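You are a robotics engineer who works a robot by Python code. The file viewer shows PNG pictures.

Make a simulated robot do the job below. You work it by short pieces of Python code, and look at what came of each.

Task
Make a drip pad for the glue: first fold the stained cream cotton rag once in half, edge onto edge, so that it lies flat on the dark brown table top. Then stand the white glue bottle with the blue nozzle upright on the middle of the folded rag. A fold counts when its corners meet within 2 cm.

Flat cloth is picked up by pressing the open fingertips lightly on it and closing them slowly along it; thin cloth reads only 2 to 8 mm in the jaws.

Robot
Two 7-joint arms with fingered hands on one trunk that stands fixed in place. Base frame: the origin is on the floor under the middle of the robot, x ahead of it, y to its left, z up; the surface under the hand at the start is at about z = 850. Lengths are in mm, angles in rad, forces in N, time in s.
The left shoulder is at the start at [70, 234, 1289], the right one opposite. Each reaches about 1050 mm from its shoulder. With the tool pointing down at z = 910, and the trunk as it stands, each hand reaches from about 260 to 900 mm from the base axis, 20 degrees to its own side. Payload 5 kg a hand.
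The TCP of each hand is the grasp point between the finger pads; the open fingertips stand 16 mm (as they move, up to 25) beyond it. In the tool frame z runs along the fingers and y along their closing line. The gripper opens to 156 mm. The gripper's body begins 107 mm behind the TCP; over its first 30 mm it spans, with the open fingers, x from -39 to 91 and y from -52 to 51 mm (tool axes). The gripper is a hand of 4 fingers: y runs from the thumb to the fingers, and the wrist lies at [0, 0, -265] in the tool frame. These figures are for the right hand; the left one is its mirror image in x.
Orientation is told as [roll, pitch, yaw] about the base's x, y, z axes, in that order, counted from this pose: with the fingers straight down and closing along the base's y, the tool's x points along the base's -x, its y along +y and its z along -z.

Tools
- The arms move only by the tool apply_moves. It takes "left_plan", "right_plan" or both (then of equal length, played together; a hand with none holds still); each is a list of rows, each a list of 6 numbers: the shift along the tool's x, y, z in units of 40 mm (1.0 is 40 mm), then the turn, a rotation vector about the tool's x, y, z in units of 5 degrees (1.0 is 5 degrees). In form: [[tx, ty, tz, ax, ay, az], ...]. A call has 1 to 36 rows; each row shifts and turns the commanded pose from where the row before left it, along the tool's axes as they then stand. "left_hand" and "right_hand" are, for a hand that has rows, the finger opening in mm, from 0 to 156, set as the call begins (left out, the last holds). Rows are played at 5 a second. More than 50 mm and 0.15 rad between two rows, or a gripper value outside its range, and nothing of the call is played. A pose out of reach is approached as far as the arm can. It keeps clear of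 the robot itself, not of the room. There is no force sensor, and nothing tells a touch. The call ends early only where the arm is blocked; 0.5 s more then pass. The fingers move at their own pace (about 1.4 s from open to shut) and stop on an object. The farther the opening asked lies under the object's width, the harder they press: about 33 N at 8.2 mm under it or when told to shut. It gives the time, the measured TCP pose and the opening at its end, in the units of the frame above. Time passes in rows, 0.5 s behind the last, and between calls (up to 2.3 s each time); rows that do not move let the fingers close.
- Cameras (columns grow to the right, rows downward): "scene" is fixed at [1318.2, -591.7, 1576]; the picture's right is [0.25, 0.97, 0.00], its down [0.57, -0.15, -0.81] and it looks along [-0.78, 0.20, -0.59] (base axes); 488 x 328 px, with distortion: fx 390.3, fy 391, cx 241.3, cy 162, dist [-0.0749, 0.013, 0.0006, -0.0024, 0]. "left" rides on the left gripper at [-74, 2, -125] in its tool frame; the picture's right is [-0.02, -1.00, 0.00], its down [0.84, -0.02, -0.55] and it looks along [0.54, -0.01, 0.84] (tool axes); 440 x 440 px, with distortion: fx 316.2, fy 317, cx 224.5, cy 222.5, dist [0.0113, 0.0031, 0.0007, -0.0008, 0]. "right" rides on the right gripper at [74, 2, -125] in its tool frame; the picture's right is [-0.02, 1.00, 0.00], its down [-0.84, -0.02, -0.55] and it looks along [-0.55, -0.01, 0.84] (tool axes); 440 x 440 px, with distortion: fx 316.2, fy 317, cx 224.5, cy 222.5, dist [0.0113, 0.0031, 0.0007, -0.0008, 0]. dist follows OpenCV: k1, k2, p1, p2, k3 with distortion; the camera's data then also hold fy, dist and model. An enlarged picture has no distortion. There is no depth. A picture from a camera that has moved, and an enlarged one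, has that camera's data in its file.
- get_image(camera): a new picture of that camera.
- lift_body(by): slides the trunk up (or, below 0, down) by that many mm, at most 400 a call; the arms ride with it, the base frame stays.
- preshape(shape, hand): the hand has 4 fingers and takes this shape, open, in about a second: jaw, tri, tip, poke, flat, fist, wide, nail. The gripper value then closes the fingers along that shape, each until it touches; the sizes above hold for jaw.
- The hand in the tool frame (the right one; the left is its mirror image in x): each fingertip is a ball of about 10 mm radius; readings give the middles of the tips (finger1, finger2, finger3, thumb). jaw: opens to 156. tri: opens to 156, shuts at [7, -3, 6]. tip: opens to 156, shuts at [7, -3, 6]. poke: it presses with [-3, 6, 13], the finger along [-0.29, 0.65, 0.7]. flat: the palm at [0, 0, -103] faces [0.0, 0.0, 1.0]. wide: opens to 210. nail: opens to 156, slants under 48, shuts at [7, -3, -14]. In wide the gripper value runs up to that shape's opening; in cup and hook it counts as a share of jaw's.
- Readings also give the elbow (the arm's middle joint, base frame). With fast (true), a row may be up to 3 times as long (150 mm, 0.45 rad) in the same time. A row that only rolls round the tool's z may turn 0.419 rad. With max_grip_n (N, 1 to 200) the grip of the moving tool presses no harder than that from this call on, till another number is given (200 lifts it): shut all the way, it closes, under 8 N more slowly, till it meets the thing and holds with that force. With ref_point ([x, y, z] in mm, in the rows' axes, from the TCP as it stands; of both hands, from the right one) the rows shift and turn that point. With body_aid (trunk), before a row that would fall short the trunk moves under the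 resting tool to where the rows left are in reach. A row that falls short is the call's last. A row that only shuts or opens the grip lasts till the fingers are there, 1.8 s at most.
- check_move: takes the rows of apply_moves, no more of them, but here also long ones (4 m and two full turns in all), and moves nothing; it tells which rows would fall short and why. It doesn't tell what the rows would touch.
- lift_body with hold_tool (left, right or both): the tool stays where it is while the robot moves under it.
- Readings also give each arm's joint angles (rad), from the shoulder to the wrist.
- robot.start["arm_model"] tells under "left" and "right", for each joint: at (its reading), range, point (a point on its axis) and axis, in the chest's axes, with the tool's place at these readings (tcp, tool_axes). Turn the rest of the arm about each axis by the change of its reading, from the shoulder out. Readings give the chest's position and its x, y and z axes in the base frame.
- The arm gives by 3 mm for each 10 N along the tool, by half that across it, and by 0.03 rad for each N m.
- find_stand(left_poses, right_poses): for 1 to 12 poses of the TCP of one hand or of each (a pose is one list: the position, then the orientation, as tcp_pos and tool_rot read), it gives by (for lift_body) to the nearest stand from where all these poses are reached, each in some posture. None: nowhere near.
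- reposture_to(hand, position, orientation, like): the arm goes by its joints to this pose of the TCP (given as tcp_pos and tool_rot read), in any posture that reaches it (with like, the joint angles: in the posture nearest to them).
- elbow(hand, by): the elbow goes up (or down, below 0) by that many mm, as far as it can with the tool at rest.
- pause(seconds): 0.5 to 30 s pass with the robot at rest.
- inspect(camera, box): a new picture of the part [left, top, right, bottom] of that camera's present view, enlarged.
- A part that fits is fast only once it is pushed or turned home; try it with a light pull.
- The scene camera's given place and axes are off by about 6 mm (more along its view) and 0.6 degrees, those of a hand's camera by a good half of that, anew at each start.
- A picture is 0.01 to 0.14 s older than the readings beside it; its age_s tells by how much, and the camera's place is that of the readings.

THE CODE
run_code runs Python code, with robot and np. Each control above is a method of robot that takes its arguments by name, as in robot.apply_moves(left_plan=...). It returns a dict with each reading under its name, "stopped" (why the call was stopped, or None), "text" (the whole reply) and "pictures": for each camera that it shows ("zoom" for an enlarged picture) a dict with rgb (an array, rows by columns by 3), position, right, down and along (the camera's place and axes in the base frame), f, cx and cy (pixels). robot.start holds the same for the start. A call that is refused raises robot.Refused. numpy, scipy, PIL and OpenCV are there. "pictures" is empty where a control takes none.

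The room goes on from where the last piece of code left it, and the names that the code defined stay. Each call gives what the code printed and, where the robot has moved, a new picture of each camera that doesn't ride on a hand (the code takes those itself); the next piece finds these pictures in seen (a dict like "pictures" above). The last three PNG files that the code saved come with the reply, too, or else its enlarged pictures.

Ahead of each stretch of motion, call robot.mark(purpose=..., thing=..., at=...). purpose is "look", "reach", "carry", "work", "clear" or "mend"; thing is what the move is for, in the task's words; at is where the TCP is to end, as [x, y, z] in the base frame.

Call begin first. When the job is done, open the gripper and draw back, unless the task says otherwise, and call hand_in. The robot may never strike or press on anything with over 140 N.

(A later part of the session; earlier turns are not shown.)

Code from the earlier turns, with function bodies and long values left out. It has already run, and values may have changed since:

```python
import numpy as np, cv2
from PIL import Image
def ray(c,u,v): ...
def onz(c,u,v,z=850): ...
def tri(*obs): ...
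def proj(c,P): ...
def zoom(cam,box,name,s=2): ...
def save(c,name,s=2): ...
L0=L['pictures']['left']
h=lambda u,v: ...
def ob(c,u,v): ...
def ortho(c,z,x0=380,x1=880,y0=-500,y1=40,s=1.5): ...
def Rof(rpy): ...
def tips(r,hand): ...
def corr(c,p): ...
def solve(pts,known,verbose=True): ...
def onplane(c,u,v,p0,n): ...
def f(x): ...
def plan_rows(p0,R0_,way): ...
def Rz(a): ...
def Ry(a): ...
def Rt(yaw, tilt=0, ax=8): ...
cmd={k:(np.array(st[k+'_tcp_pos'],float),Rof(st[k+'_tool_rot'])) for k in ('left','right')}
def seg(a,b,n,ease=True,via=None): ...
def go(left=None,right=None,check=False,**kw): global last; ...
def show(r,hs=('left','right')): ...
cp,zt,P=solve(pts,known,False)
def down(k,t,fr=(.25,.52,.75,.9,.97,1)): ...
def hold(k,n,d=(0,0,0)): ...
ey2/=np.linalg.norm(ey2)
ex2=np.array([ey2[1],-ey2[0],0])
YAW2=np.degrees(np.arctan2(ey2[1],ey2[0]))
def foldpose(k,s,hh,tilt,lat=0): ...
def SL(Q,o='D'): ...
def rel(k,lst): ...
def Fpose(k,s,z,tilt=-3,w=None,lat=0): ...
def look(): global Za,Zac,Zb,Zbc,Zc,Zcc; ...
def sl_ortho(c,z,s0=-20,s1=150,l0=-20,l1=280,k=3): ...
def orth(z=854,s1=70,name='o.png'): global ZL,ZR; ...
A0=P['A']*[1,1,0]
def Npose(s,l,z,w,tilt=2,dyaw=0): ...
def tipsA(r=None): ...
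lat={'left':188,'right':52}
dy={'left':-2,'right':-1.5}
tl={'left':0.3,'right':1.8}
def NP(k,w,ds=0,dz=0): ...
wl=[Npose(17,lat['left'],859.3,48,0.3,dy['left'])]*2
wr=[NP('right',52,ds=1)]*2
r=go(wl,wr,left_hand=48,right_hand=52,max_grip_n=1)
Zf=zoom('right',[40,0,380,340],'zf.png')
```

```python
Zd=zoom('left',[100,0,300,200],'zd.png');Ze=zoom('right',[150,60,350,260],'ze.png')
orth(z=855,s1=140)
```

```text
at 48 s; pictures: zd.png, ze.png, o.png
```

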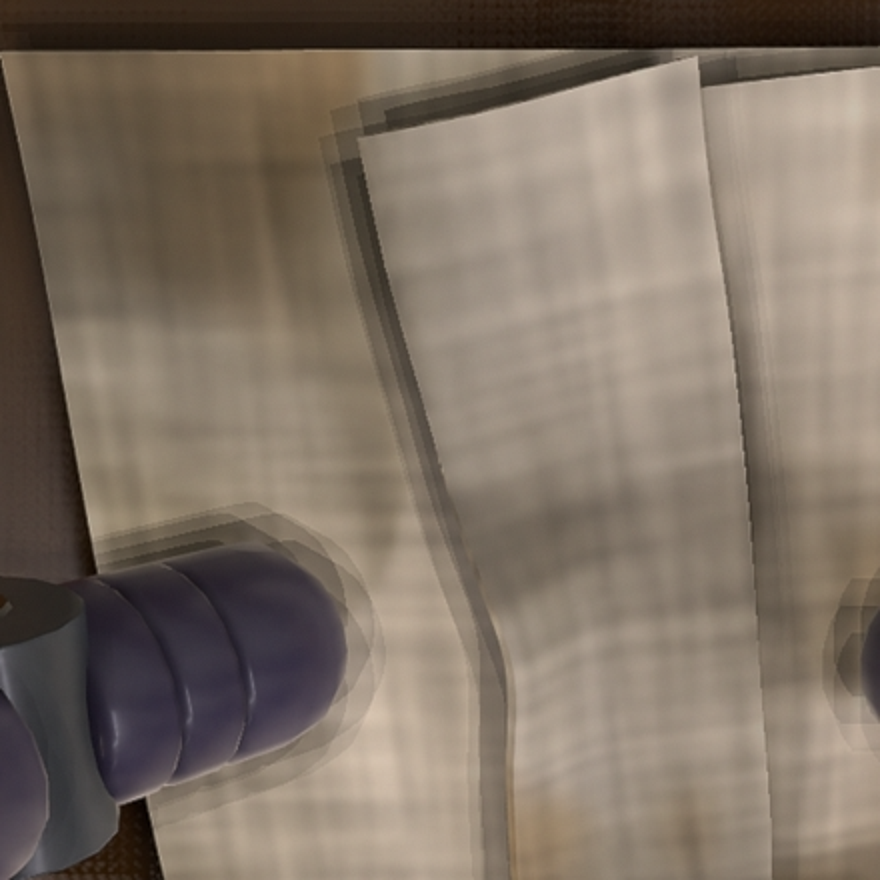

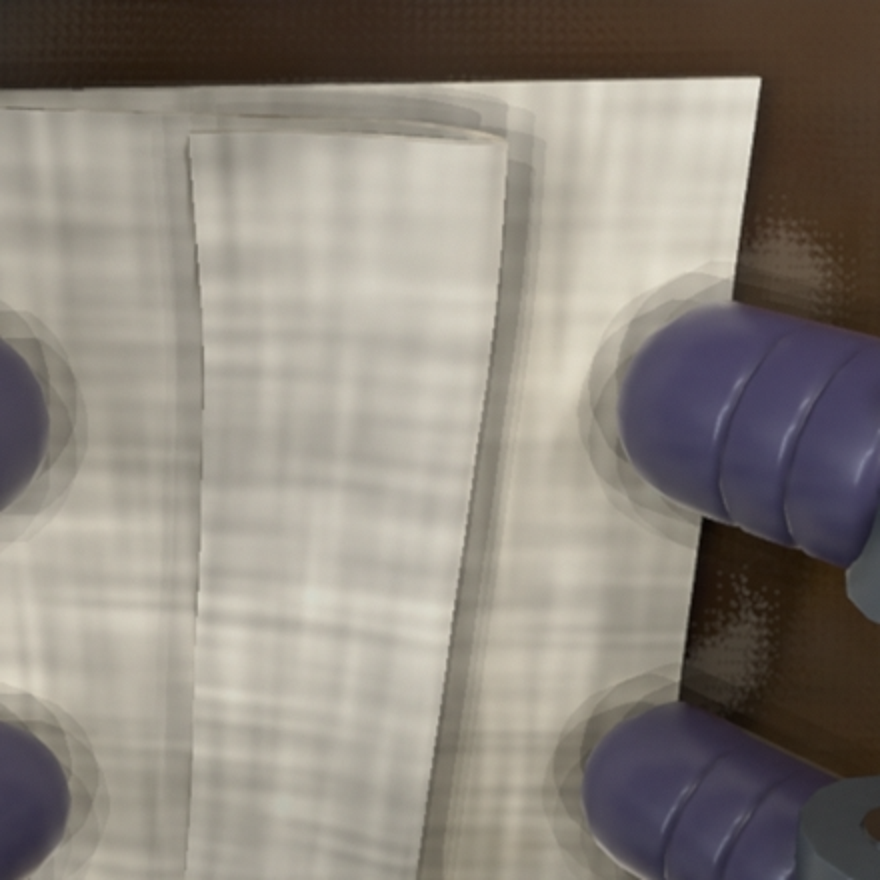

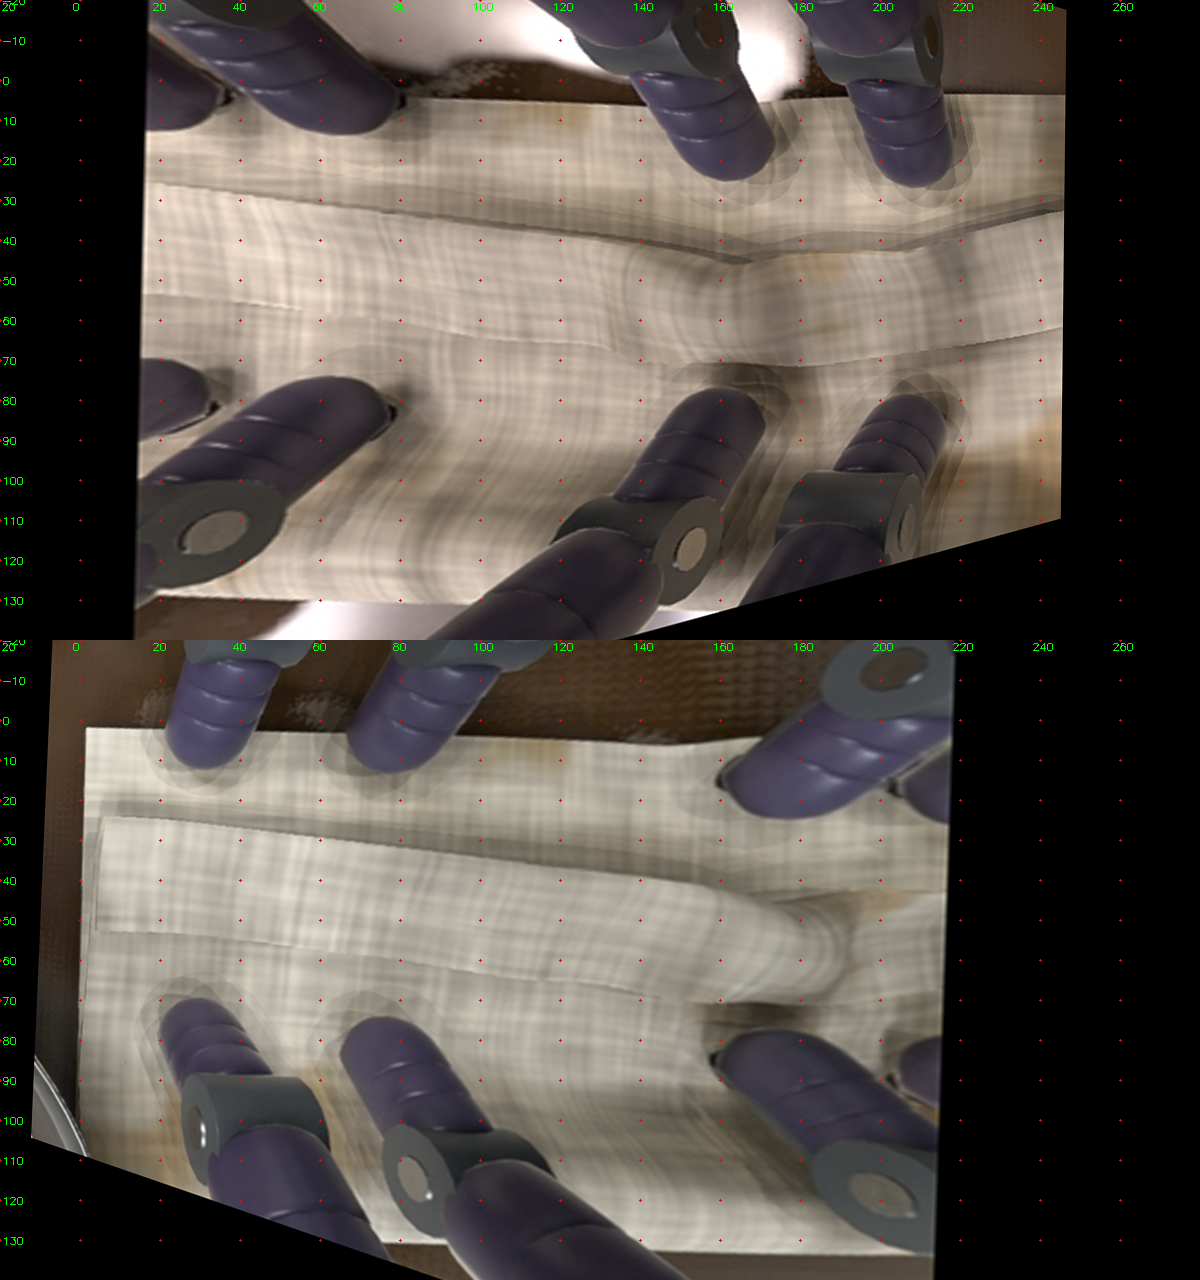

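```python
wk={'left':48,'right':52}
def FP(k,s,z,tilt=-3,l=None,w=None):
    w=wk[k] if w is None else w
    R=Rt(YAW2+dy[k],tilt,YAW2+dy[k]-90);F=A0+s*ex2+(lat[k]-1.5 if l is None else l)*ey2+[0,0,z]
    return (F-R@np.array([0,-(w/2+10),6.2]),R)
zh={'left':863.8,'right':862.8}
wl=[FP('left',85,zh['left']+.3,-2)]+[FP('left',s,zh['left']) for s in (83,79,75,71,67,63)]
wr=[FP('right',77.5,zh['right']+.3,-2)]+[FP('right',s,zh['right']) for s in (74,69,64,59,54,50)]
robot.mark(purpose='mend',thing='turned-back hem of the stained cream cotton rag',at=[float(a) for a in wr[-1][0]])
r=go(wl,wr);tipsA()
def look2():
    global Zd,Ze,Zf
    Zd=zoom('scene',[235,135,375,230],'zd.png');Ze=zoom('left',[60,0,400,340],'ze.png');Zf=zoom('right',[40,0,380,340],'zf.png')
look2()
```

```text
t 50.4 stopped None
left tcp [457.8, -155.4, 872.1] err [ 0.3 -0.8  0.3] rot [0.05, 0.0, 1.676] w 50.3 
   tips [[-21.5, 33.2, 6.0], [22.8, 34.3, 6.7], [21.4, -35.3, 6.0], [-21.8, -33.8, 6.2]] z [867.8 867.1 864.3 864.2]
right tcp [463.0, -293.0, 871.4] err [ 0.9 -1.4  0.5] rot [0.049, 0.002, 1.692] w 51.1 
   tips [[22.1, 36.5, 6.0], [-22.0, 35.7, 6.1], [-22.8, -36.6, 6.7], [21.1, -35.3, 6.8]] z [867.2 867.  862.9 862.9]
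left [[-3.0, 209.6, 17.8], [-5.9, 165.4, 17.1], [63.7, 164.1, 14.3], [63.8, 207.3, 14.2]]
right [[-22.2, 28.6, 17.2], [-20.4, 72.7, 17.0], [51.8, 71.9, 12.9], [49.5, 28.0, 12.9]]
at 50 s; pictures: scene, zd.png, ze.png, zf.png
```

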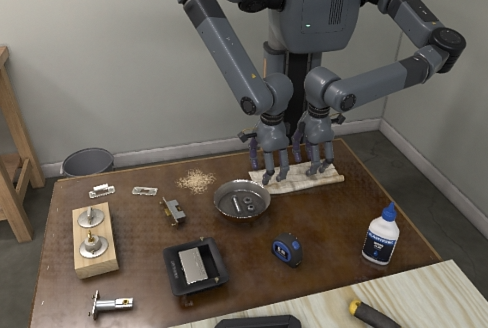

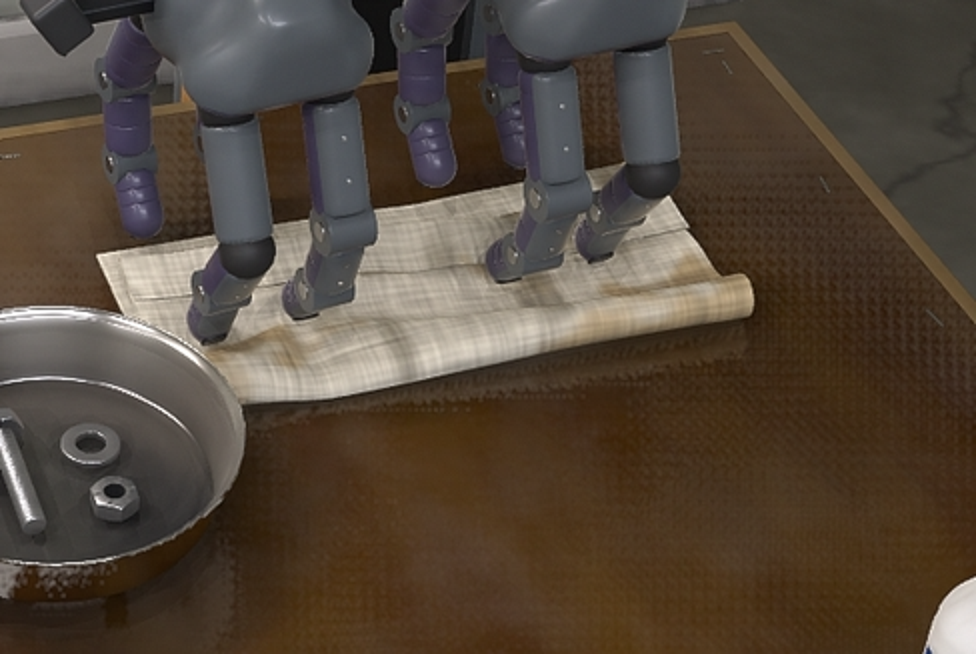

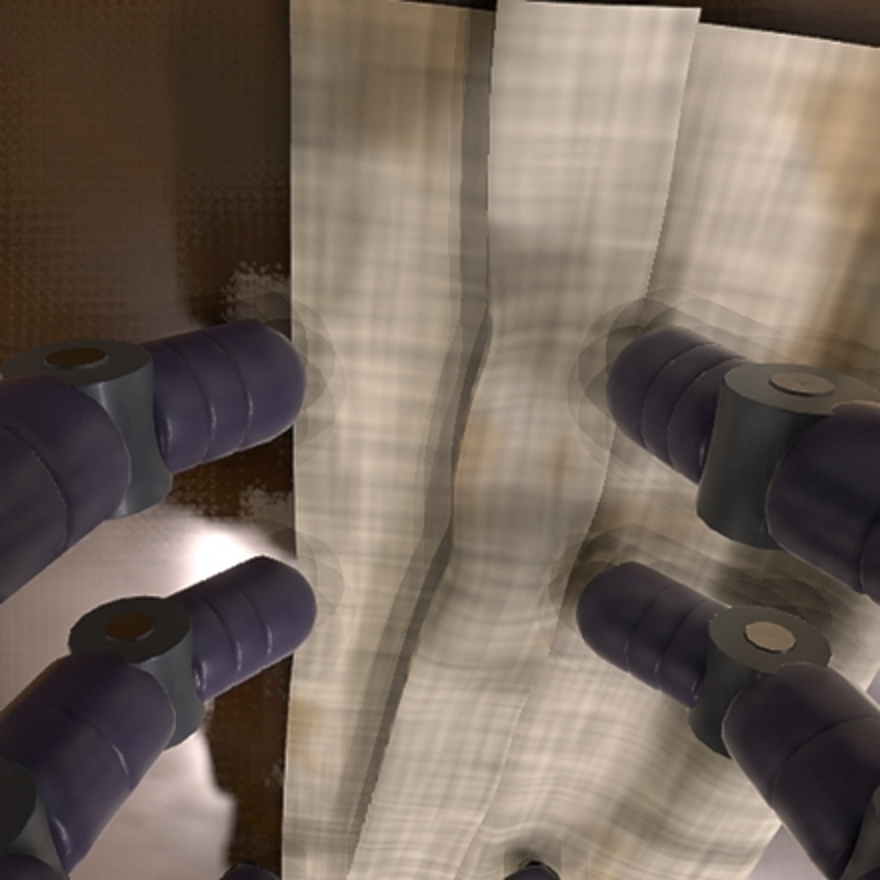

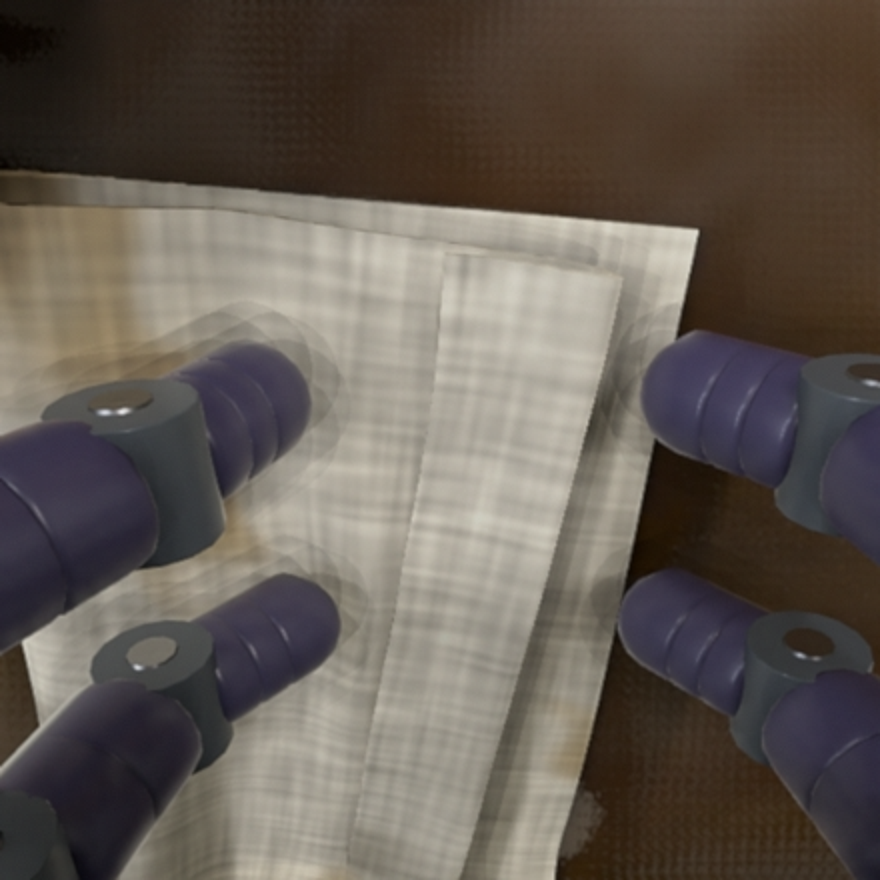

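```python
def orth(z=854,s0=-40,s1=140,name='o.png',box=[0,0,440,440]):
    global ZL,ZR
    ims=[]
    for cam,k in (('left','l'),('right','r')):
        acc=None
        for b in ([0,0,240,240],[200,0,440,240],[0,200,240,440],[200,200,440,440]):
            c=corr(robot.inspect(camera=cam,box=b)['pictures']['zoom'],cp[k])
            im=sl_ortho(c,z,s0=s0,s1=s1,l0=-20,l1=290,k=3)
            m=cv2.erode((sl_ortho(dict(c,rgb=np.full_like(c['rgb'],255)),z,s0=s0,s1=s1,l0=-20,l1=290,k=3).max(2)>200).astype(np.uint8),np.ones((5,5),np.uint8))>0
            if acc is None: acc=im
            else: acc[m]=im[m]
        ims.append(acc)
    Image.fromarray(np.vstack(ims)).save(name)
Zd=zoom('scene',[290,150,355,195],'zd.png');Ze=zoom('left',[200,120,340,300],'ze.png')
orth(z=855)
```

```text
at 50 s; pictures: zd.png, ze.png, o.png
```

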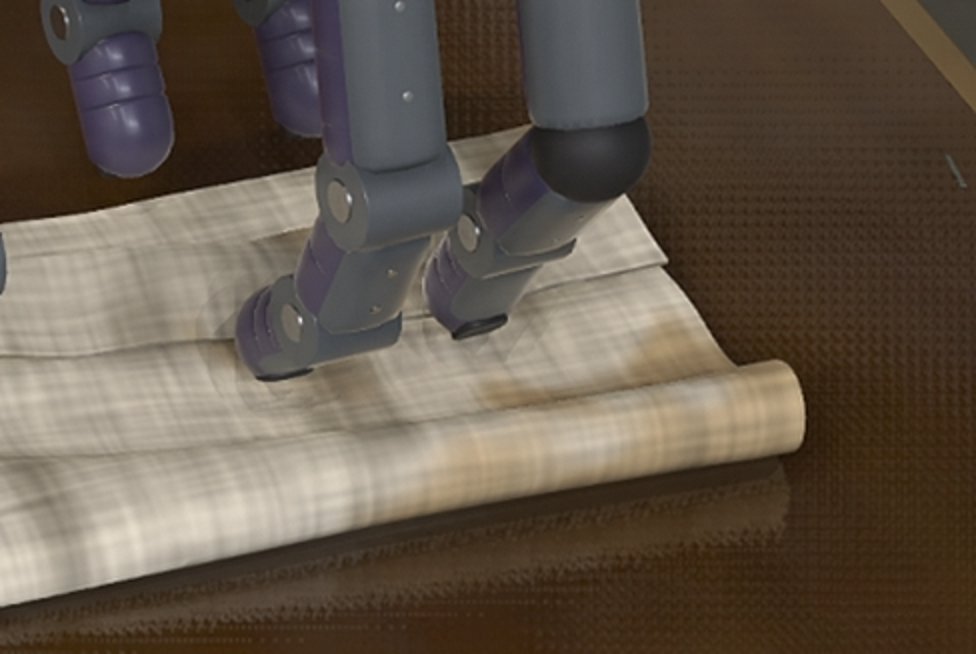

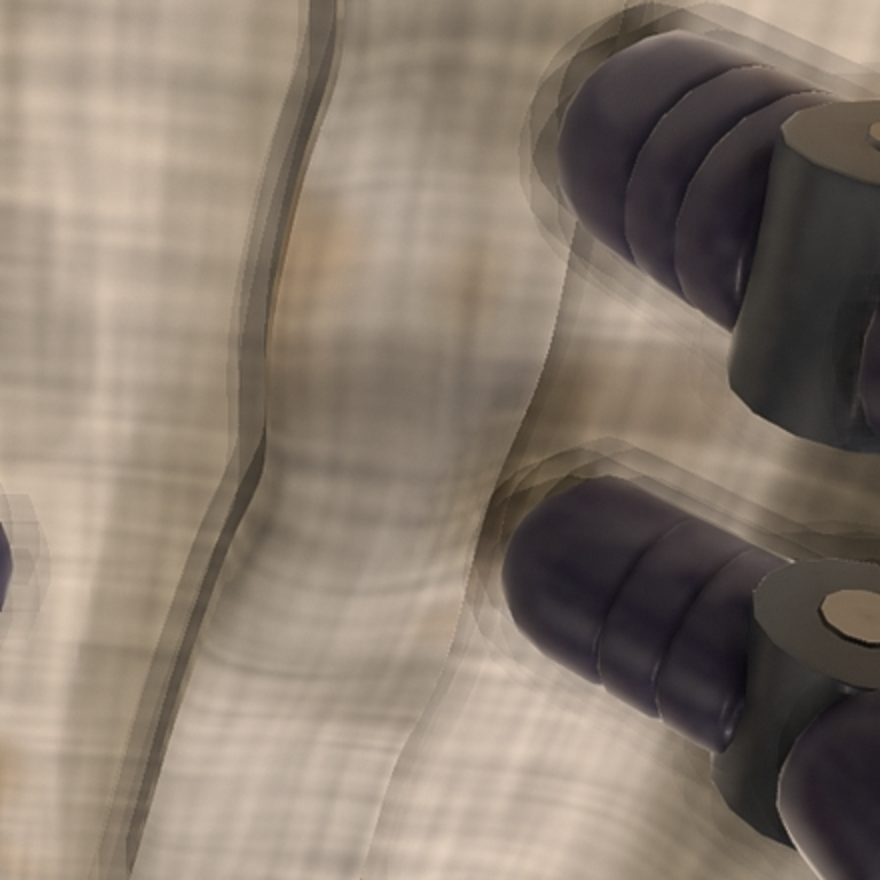

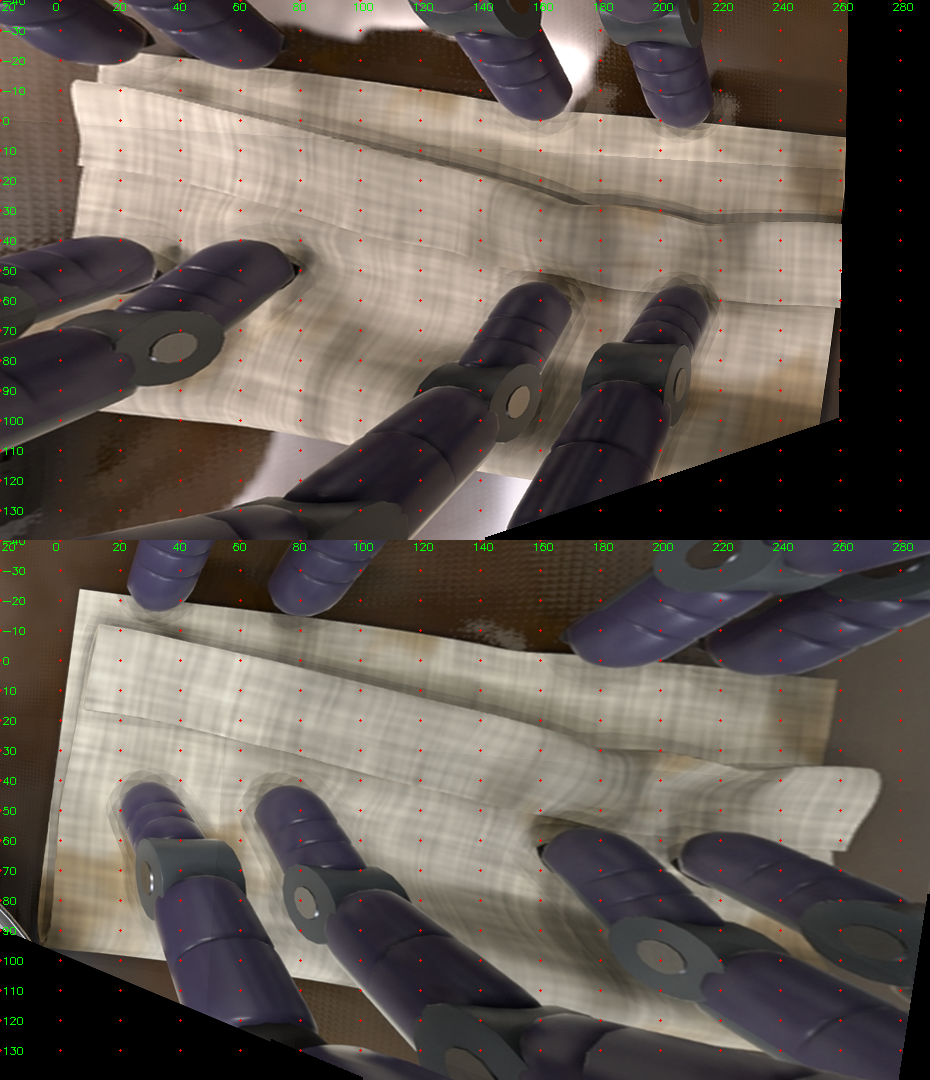

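```python
wl=[FP('left',s,zh['left']) for s in (60,56,52,48)]
r=go(wl,None);tipsA()
Zd=zoom('scene',[290,150,355,195],'zd.png');Ze=zoom('left',[60,0,400,340],'ze.png');Zf=zoom('right',[130,270,330,440],'zf.png')
```

```text
t 51.5 stopped None
left tcp [443.3, -156.7, 871.8] err [0.7 0.  0. ] rot [0.05, 0.0, 1.676] w 50.3 
   tips [[-21.5, 33.2, 6.0], [22.8, 34.3, 6.7], [21.4, -35.3, 6.0], [-21.8, -33.8, 6.2]] z [867.5 866.8 864.  863.9]
left [[-17.6, 210.4, 17.5], [-20.4, 166.2, 16.8], [49.2, 164.9, 14.0], [49.3, 208.1, 13.9]]
right [[-22.3, 28.8, 17.1], [-20.5, 72.9, 16.9], [51.7, 72.1, 12.8], [49.4, 28.2, 12.8]]
at 52 s; pictures: scene, zd.png, ze.png, zf.png
```

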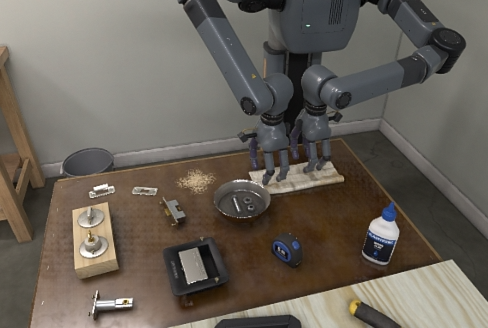

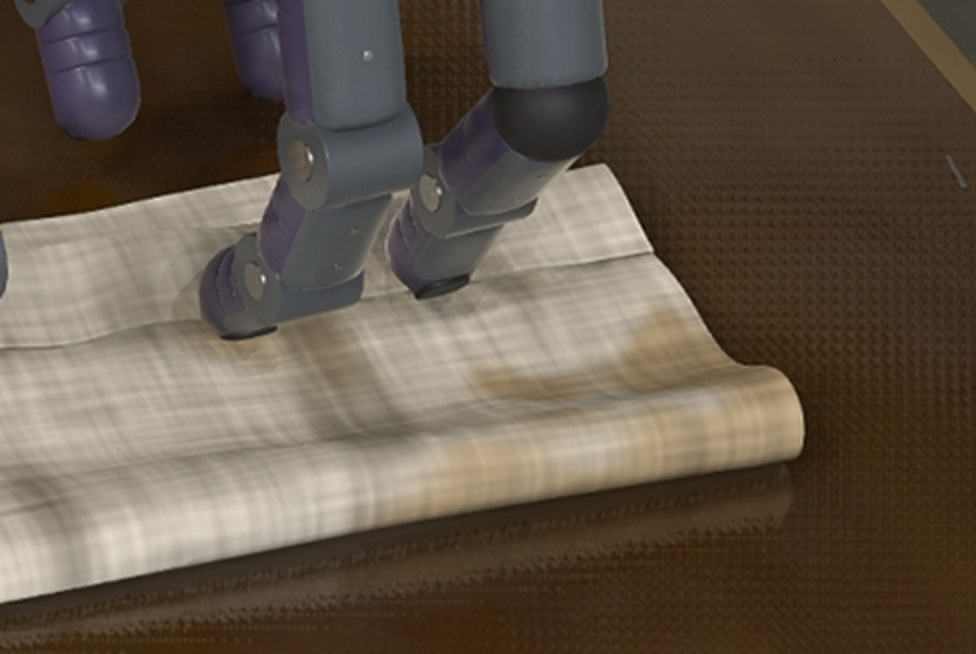

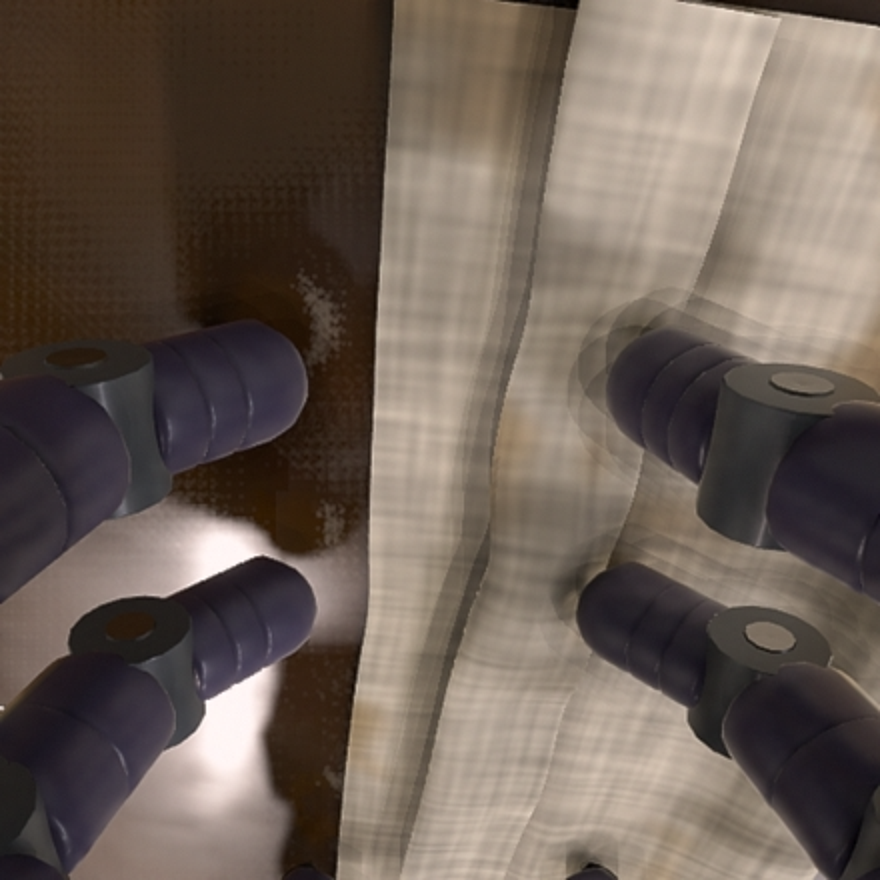

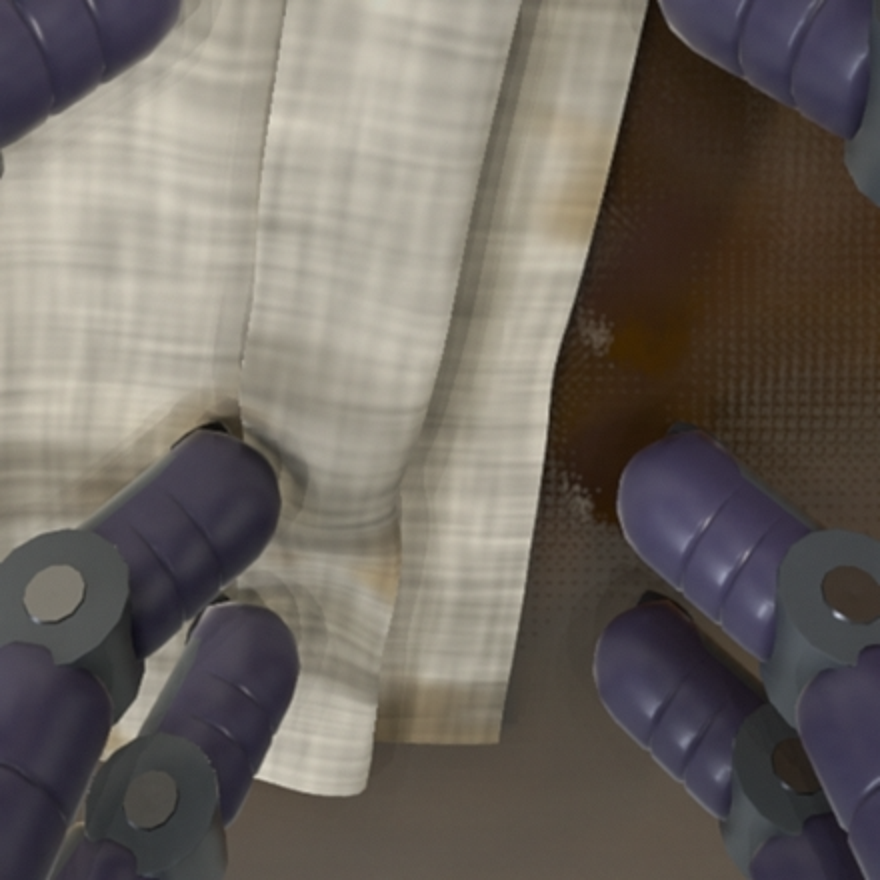

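```python
orth(z=854)
Sc=corr(seen['scene'],cp['s'])
L0c=corr(L0,cp['l'])
print([onz(*ob(L0c,*p),z=850).round(1).tolist() for p in [(459,585),(600,588),(800,592)]])
Zd=zoom('scene',[150,125,370,200],'zd.png');Zdc=corr(Zd,cp['s']);print(Zd['f'],Zd['cx'],Zd['cy'])
print((proj(Zdc,[[322,y,850] for y in (-400,-300,-200,-100,0)])*2+.5).round(0).tolist())
```

```text
[[321.6, 25.0, 850.0], [321.0, -86.1, 850.0], [320.7, -244.2, 850.0]]
858.7 201.4 162.6
[[316.0, 297.0], [448.0, 278.0], [576.0, 259.0], [700.0, 240.0], [820.0, 222.0]]
at 52 s; pictures: o.png, zd.png
```

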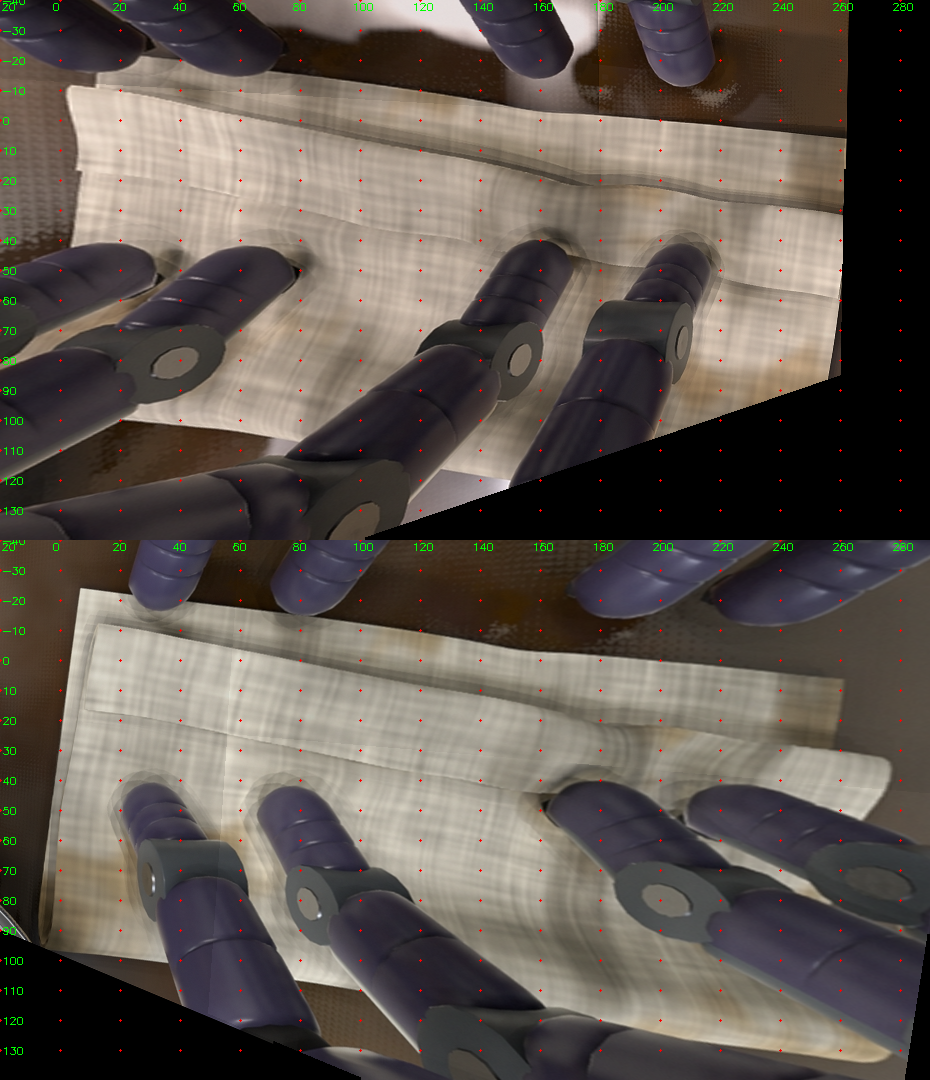

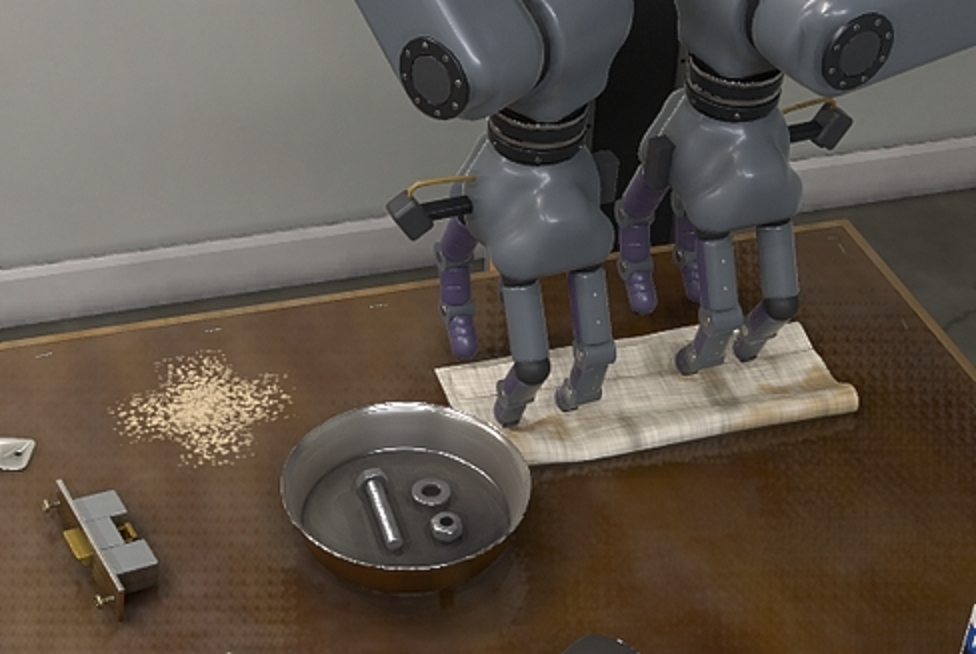

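```python
dy={'left':-7.5,'right':-7.5}
l1=[FP('left',48,869),FP('left',54,871),FP('left',60,871)]
l1[0]=(cmd['left'][0]+[0,0,5],cmd['left'][1])
r1_=[(cmd['right'][0]+[0,0,5],cmd['right'][1]),Npose(-22,54,871,52,0,-5),Npose(-24,55,870,52,1,-7.5)]
l2=[FP('left',s,z,l=186) for s,z in [(64,870),(66,868),(67,865),(67,862.5),(67,860.5)]]
r2_=[Npose(s,55,z,34,0.5,-7.5) for s,z in [(-15,868),(-14.5,866),(-13.5,863.5),(-13,861),(-13,858.5)]]
robot.mark(purpose='mend',thing='top layer of the stained cream cotton rag',at=[float(a) for a in r2_[-1][0]])
r=go(l1,r1_)
r=go(l2,r2_,right_hand=34,max_grip_n=1);tipsA()
r=go(None,[Npose(-13,55,858.5,47,0.5,-7.5)]*2,right_hand=47,max_grip_n=1);tipsA()
Zd=zoom('scene',[235,135,375,230],'zd.png');Zf=zoom('right',[40,0,380,340],'zf.png');orth(z=854)
```

```text
t 52.6 stopped None
left tcp [453.1, -150.5, 879.4] err [-1.2  1.3  0.4] rot [0.055, 0.001, 1.581] w 50.3 
   tips [[-21.5, 33.2, 6.0], [22.8, 34.3, 6.7], [21.4, -35.3, 6.0], [-21.8, -33.8, 6.2]] z [875.2 874.6 871.5 871.3]
right tcp [458.0, -293.8, 876.7] err [-1.5 -0.7 -0.1] rot [-0.02, -0.001, 1.585] w 51.0 
   tips [[22.1, 36.5, 6.0], [-22.0, 35.7, 6.1], [-22.8, -36.6, 6.7], [21.1, -35.3, 6.8]] z [869.9 869.9 870.8 870.6]
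t 54.0 stopped None
left tcp [461.5, -150.1, 869.1] err [0.2 1.2 0.6] rot [0.053, 0.002, 1.583] w 50.6 
   tips [[-21.5, 33.2, 6.0], [22.8, 34.3, 6.7], [21.4, -35.3, 6.0], [-21.8, -33.8, 6.2]] z [864.8 864.3 861.3 861.1]
right tcp [460.8, -290.4, 867.7] err [-0.7  1.2  2.8] rot [-0.01, -0.002, 1.585] w 34.3 
   tips [[22.0, 26.4, 6.1], [-22.0, 27.6, 6.0], [-21.9, -25.7, 6.0], [22.0, -27.3, 6.2]] z [861.3 861.5 862.  861.7]
left [[3.6, 217.2, 14.8], [-3.3, 173.5, 14.3], [65.8, 165.7, 11.3], [70.0, 208.8, 11.1]]
right [[-15.7, 34.4, 11.3], [-11.2, 78.2, 11.5], [41.6, 71.2, 12.0], [37.5, 27.5, 11.7]]
t 54.9 stopped None
right tcp [468.6, -291.7, 868.5] err [ 0.6 -0.2  3.5] rot [-0.009, -0.002, 1.586] w 50.1 
   tips [[22.0, 32.7, 6.3], [-21.5, 32.5, 5.8], [-21.9, -35.6, 5.9], [21.8, -33.8, 6.1]] z [861.9 862.5 863.  862.7]
left [[3.6, 217.5, 14.7], [-3.4, 173.7, 14.0], [64.5, 165.0, 11.1], [70.0, 208.8, 11.1]]
right [[-14.4, 32.8, 11.9], [-8.7, 75.9, 12.5], [58.9, 67.6, 13.0], [51.6, 24.5, 12.7]]
at 55 s; pictures: scene, zd.png, zf.png, o.png
```

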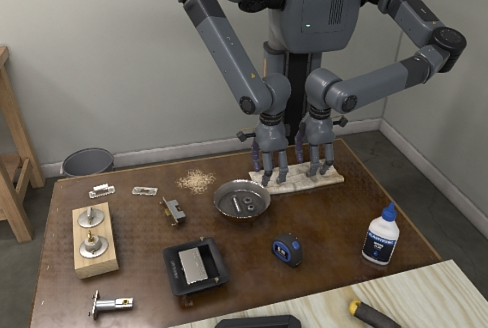

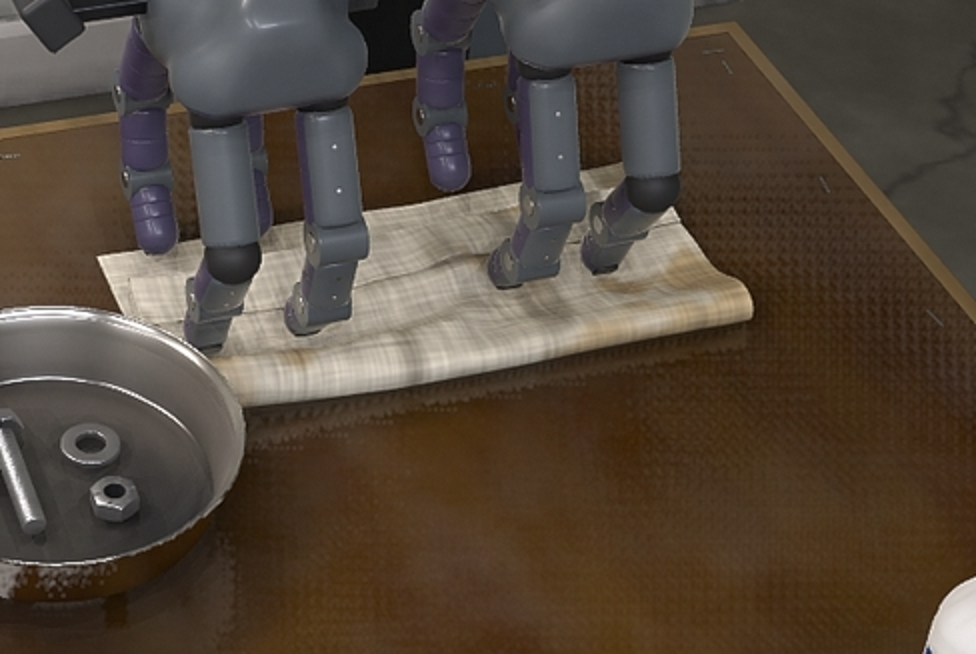

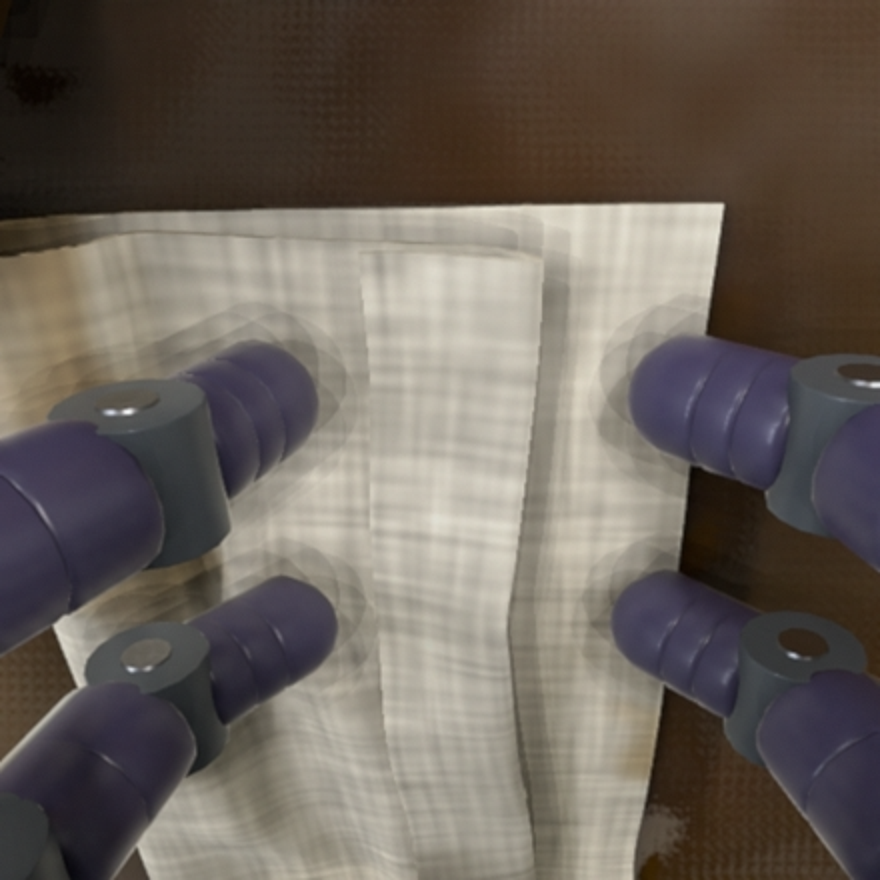

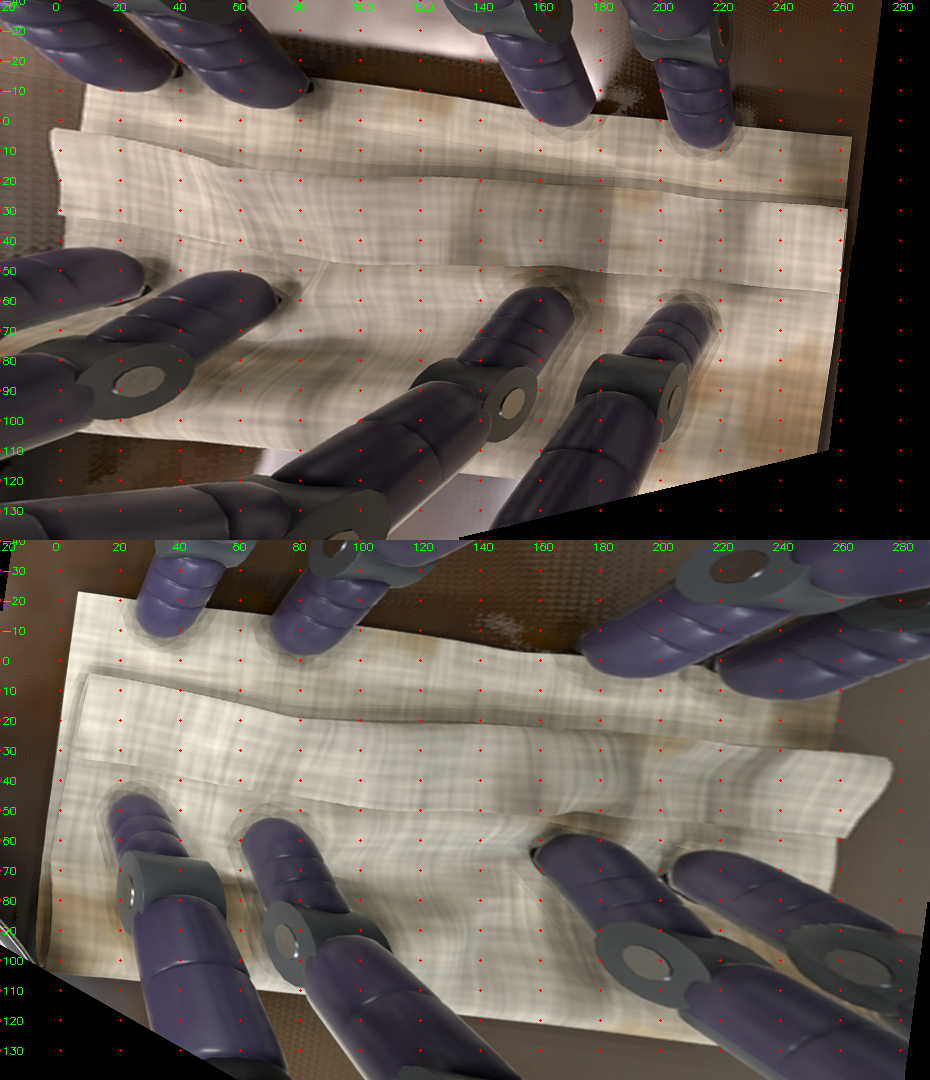

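```python
wk={'left':48,'right':47}
def Fof(k): p,R=cmd[k];return p+R@np.array([0,-(wk[k]/2+10),6.2])
def FB(k,F,tilt,yaw=None):
    yaw=YAW2-7.5 if yaw is None else yaw
    R=Rt(yaw,tilt,yaw-90);return (np.array(F,float)-R@np.array([0,-(wk[k]/2+10),6.2]),R)
F0={k:Fof(k) for k in cmd};print(F0)
zf={'left':860.3,'right':859.8};t0={'left':-3,'right':.5}
n=15
W={}
for k in cmd:
    w=[FB(k,[F0[k][0],F0[k][1],zf[k]],-4)]
    for i in range(1,n+1):
        t=i/n;t=.5*t+.5*(.5-.5*np.cos(np.pi*t))
        w.append(FB(k,[F0[k][0]+(338-F0[k][0])*t,F0[k][1],zf[k]],-4-4*t))
    W[k]=w
go(W['left'],W['right'],check=True)
```

```text
{'left': array([ 494.9504817 , -150.87464326,  860.5       ]), 'right': array([ 501.50480633, -291.12436445,  859.08467788])}
left_plan 16 max step 13.4 0.017
right_plan 16 max step 13.9 0.079
every row is in reach
left fingertips at the last pose, as now bent (base frame): [[271.0, -128.0, 870.0], [270.0, -172.0, 870.0], [338.0, -171.0, 861.0], [337.0, -127.0, 861.0]]
right fingertips at the last pose, as now bent (base frame): [[273.0, -314.0, 869.0], [272.0, -270.0, 869.0], [340.0, -269.0, 860.0], [339.0, -313.0, 860.0]]
at 55 s; pictures: scene
```

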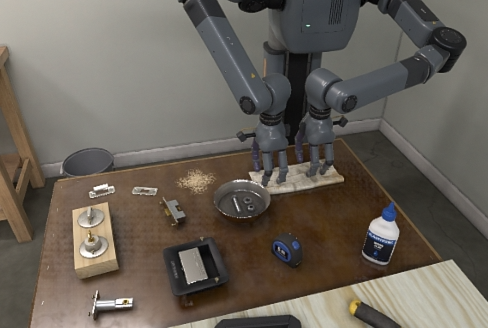

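```python
for k in cmd:
    w=[FB(k,[F0[k][0],F0[k][1],zf[k]],-3.5)]
    for i in range(1,n+1):
        t=i/n;t=.5*t+.5*(.5-.5*np.cos(np.pi*t))
        w.append(FB(k,[F0[k][0]+(338-F0[k][0])*t,F0[k][1],zf[k]],-3.5-2*t))
    W[k]=w
robot.mark(purpose='mend',thing='turned-back hem of the stained cream cotton rag',at=[float(a) for a in W['right'][-1][0]])
r=go(W['left'],W['right'])
print(tips(r,'left').round(1),tips(r,'right').round(1))
Zd=zoom('scene',[220,120,360,215],'zd.png');Ze=zoom('left',[40,0,420,380],'ze.png');Zf=zoom('right',[30,0,410,380],'zf.png')
```

```text
t 58.6 stopped None
left tcp [304.0, -150.8, 870.2] err [-0.8  0.5  0.5] rot [0.09, 0.0, 1.582] w 50.2 
   tips [[-21.5, 33.2, 6.0], [22.8, 34.3, 6.7], [22.3, -34.2, 6.2], [-21.3, -32.7, 5.7]] z [867.2 866.6 861.  861.6]
right tcp [304.6, -291.5, 871.0] err [-0.7  0.   1.8] rot [0.09, 0.0, 1.583] w 46.7 
   tips [[21.9, 31.0, 4.5], [-21.9, 31.2, 6.0], [-22.3, -33.3, 6.1], [21.9, -33.7, 5.6]] z [869.3 867.8 861.9 862.4]
[[ 270.2 -129.7  867.2]
 [ 269.5 -174.   866.6]
 [ 337.8 -172.7  861. ]
 [ 335.8 -129.1  861.6]] [[ 273.6 -313.8  869.3]
 [ 272.7 -270.   867.8]
 [ 336.9 -268.8  861.9]
 [ 337.9 -313.   862.4]]
at 60 s; pictures: scene, zd.png, ze.png, zf.png
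```

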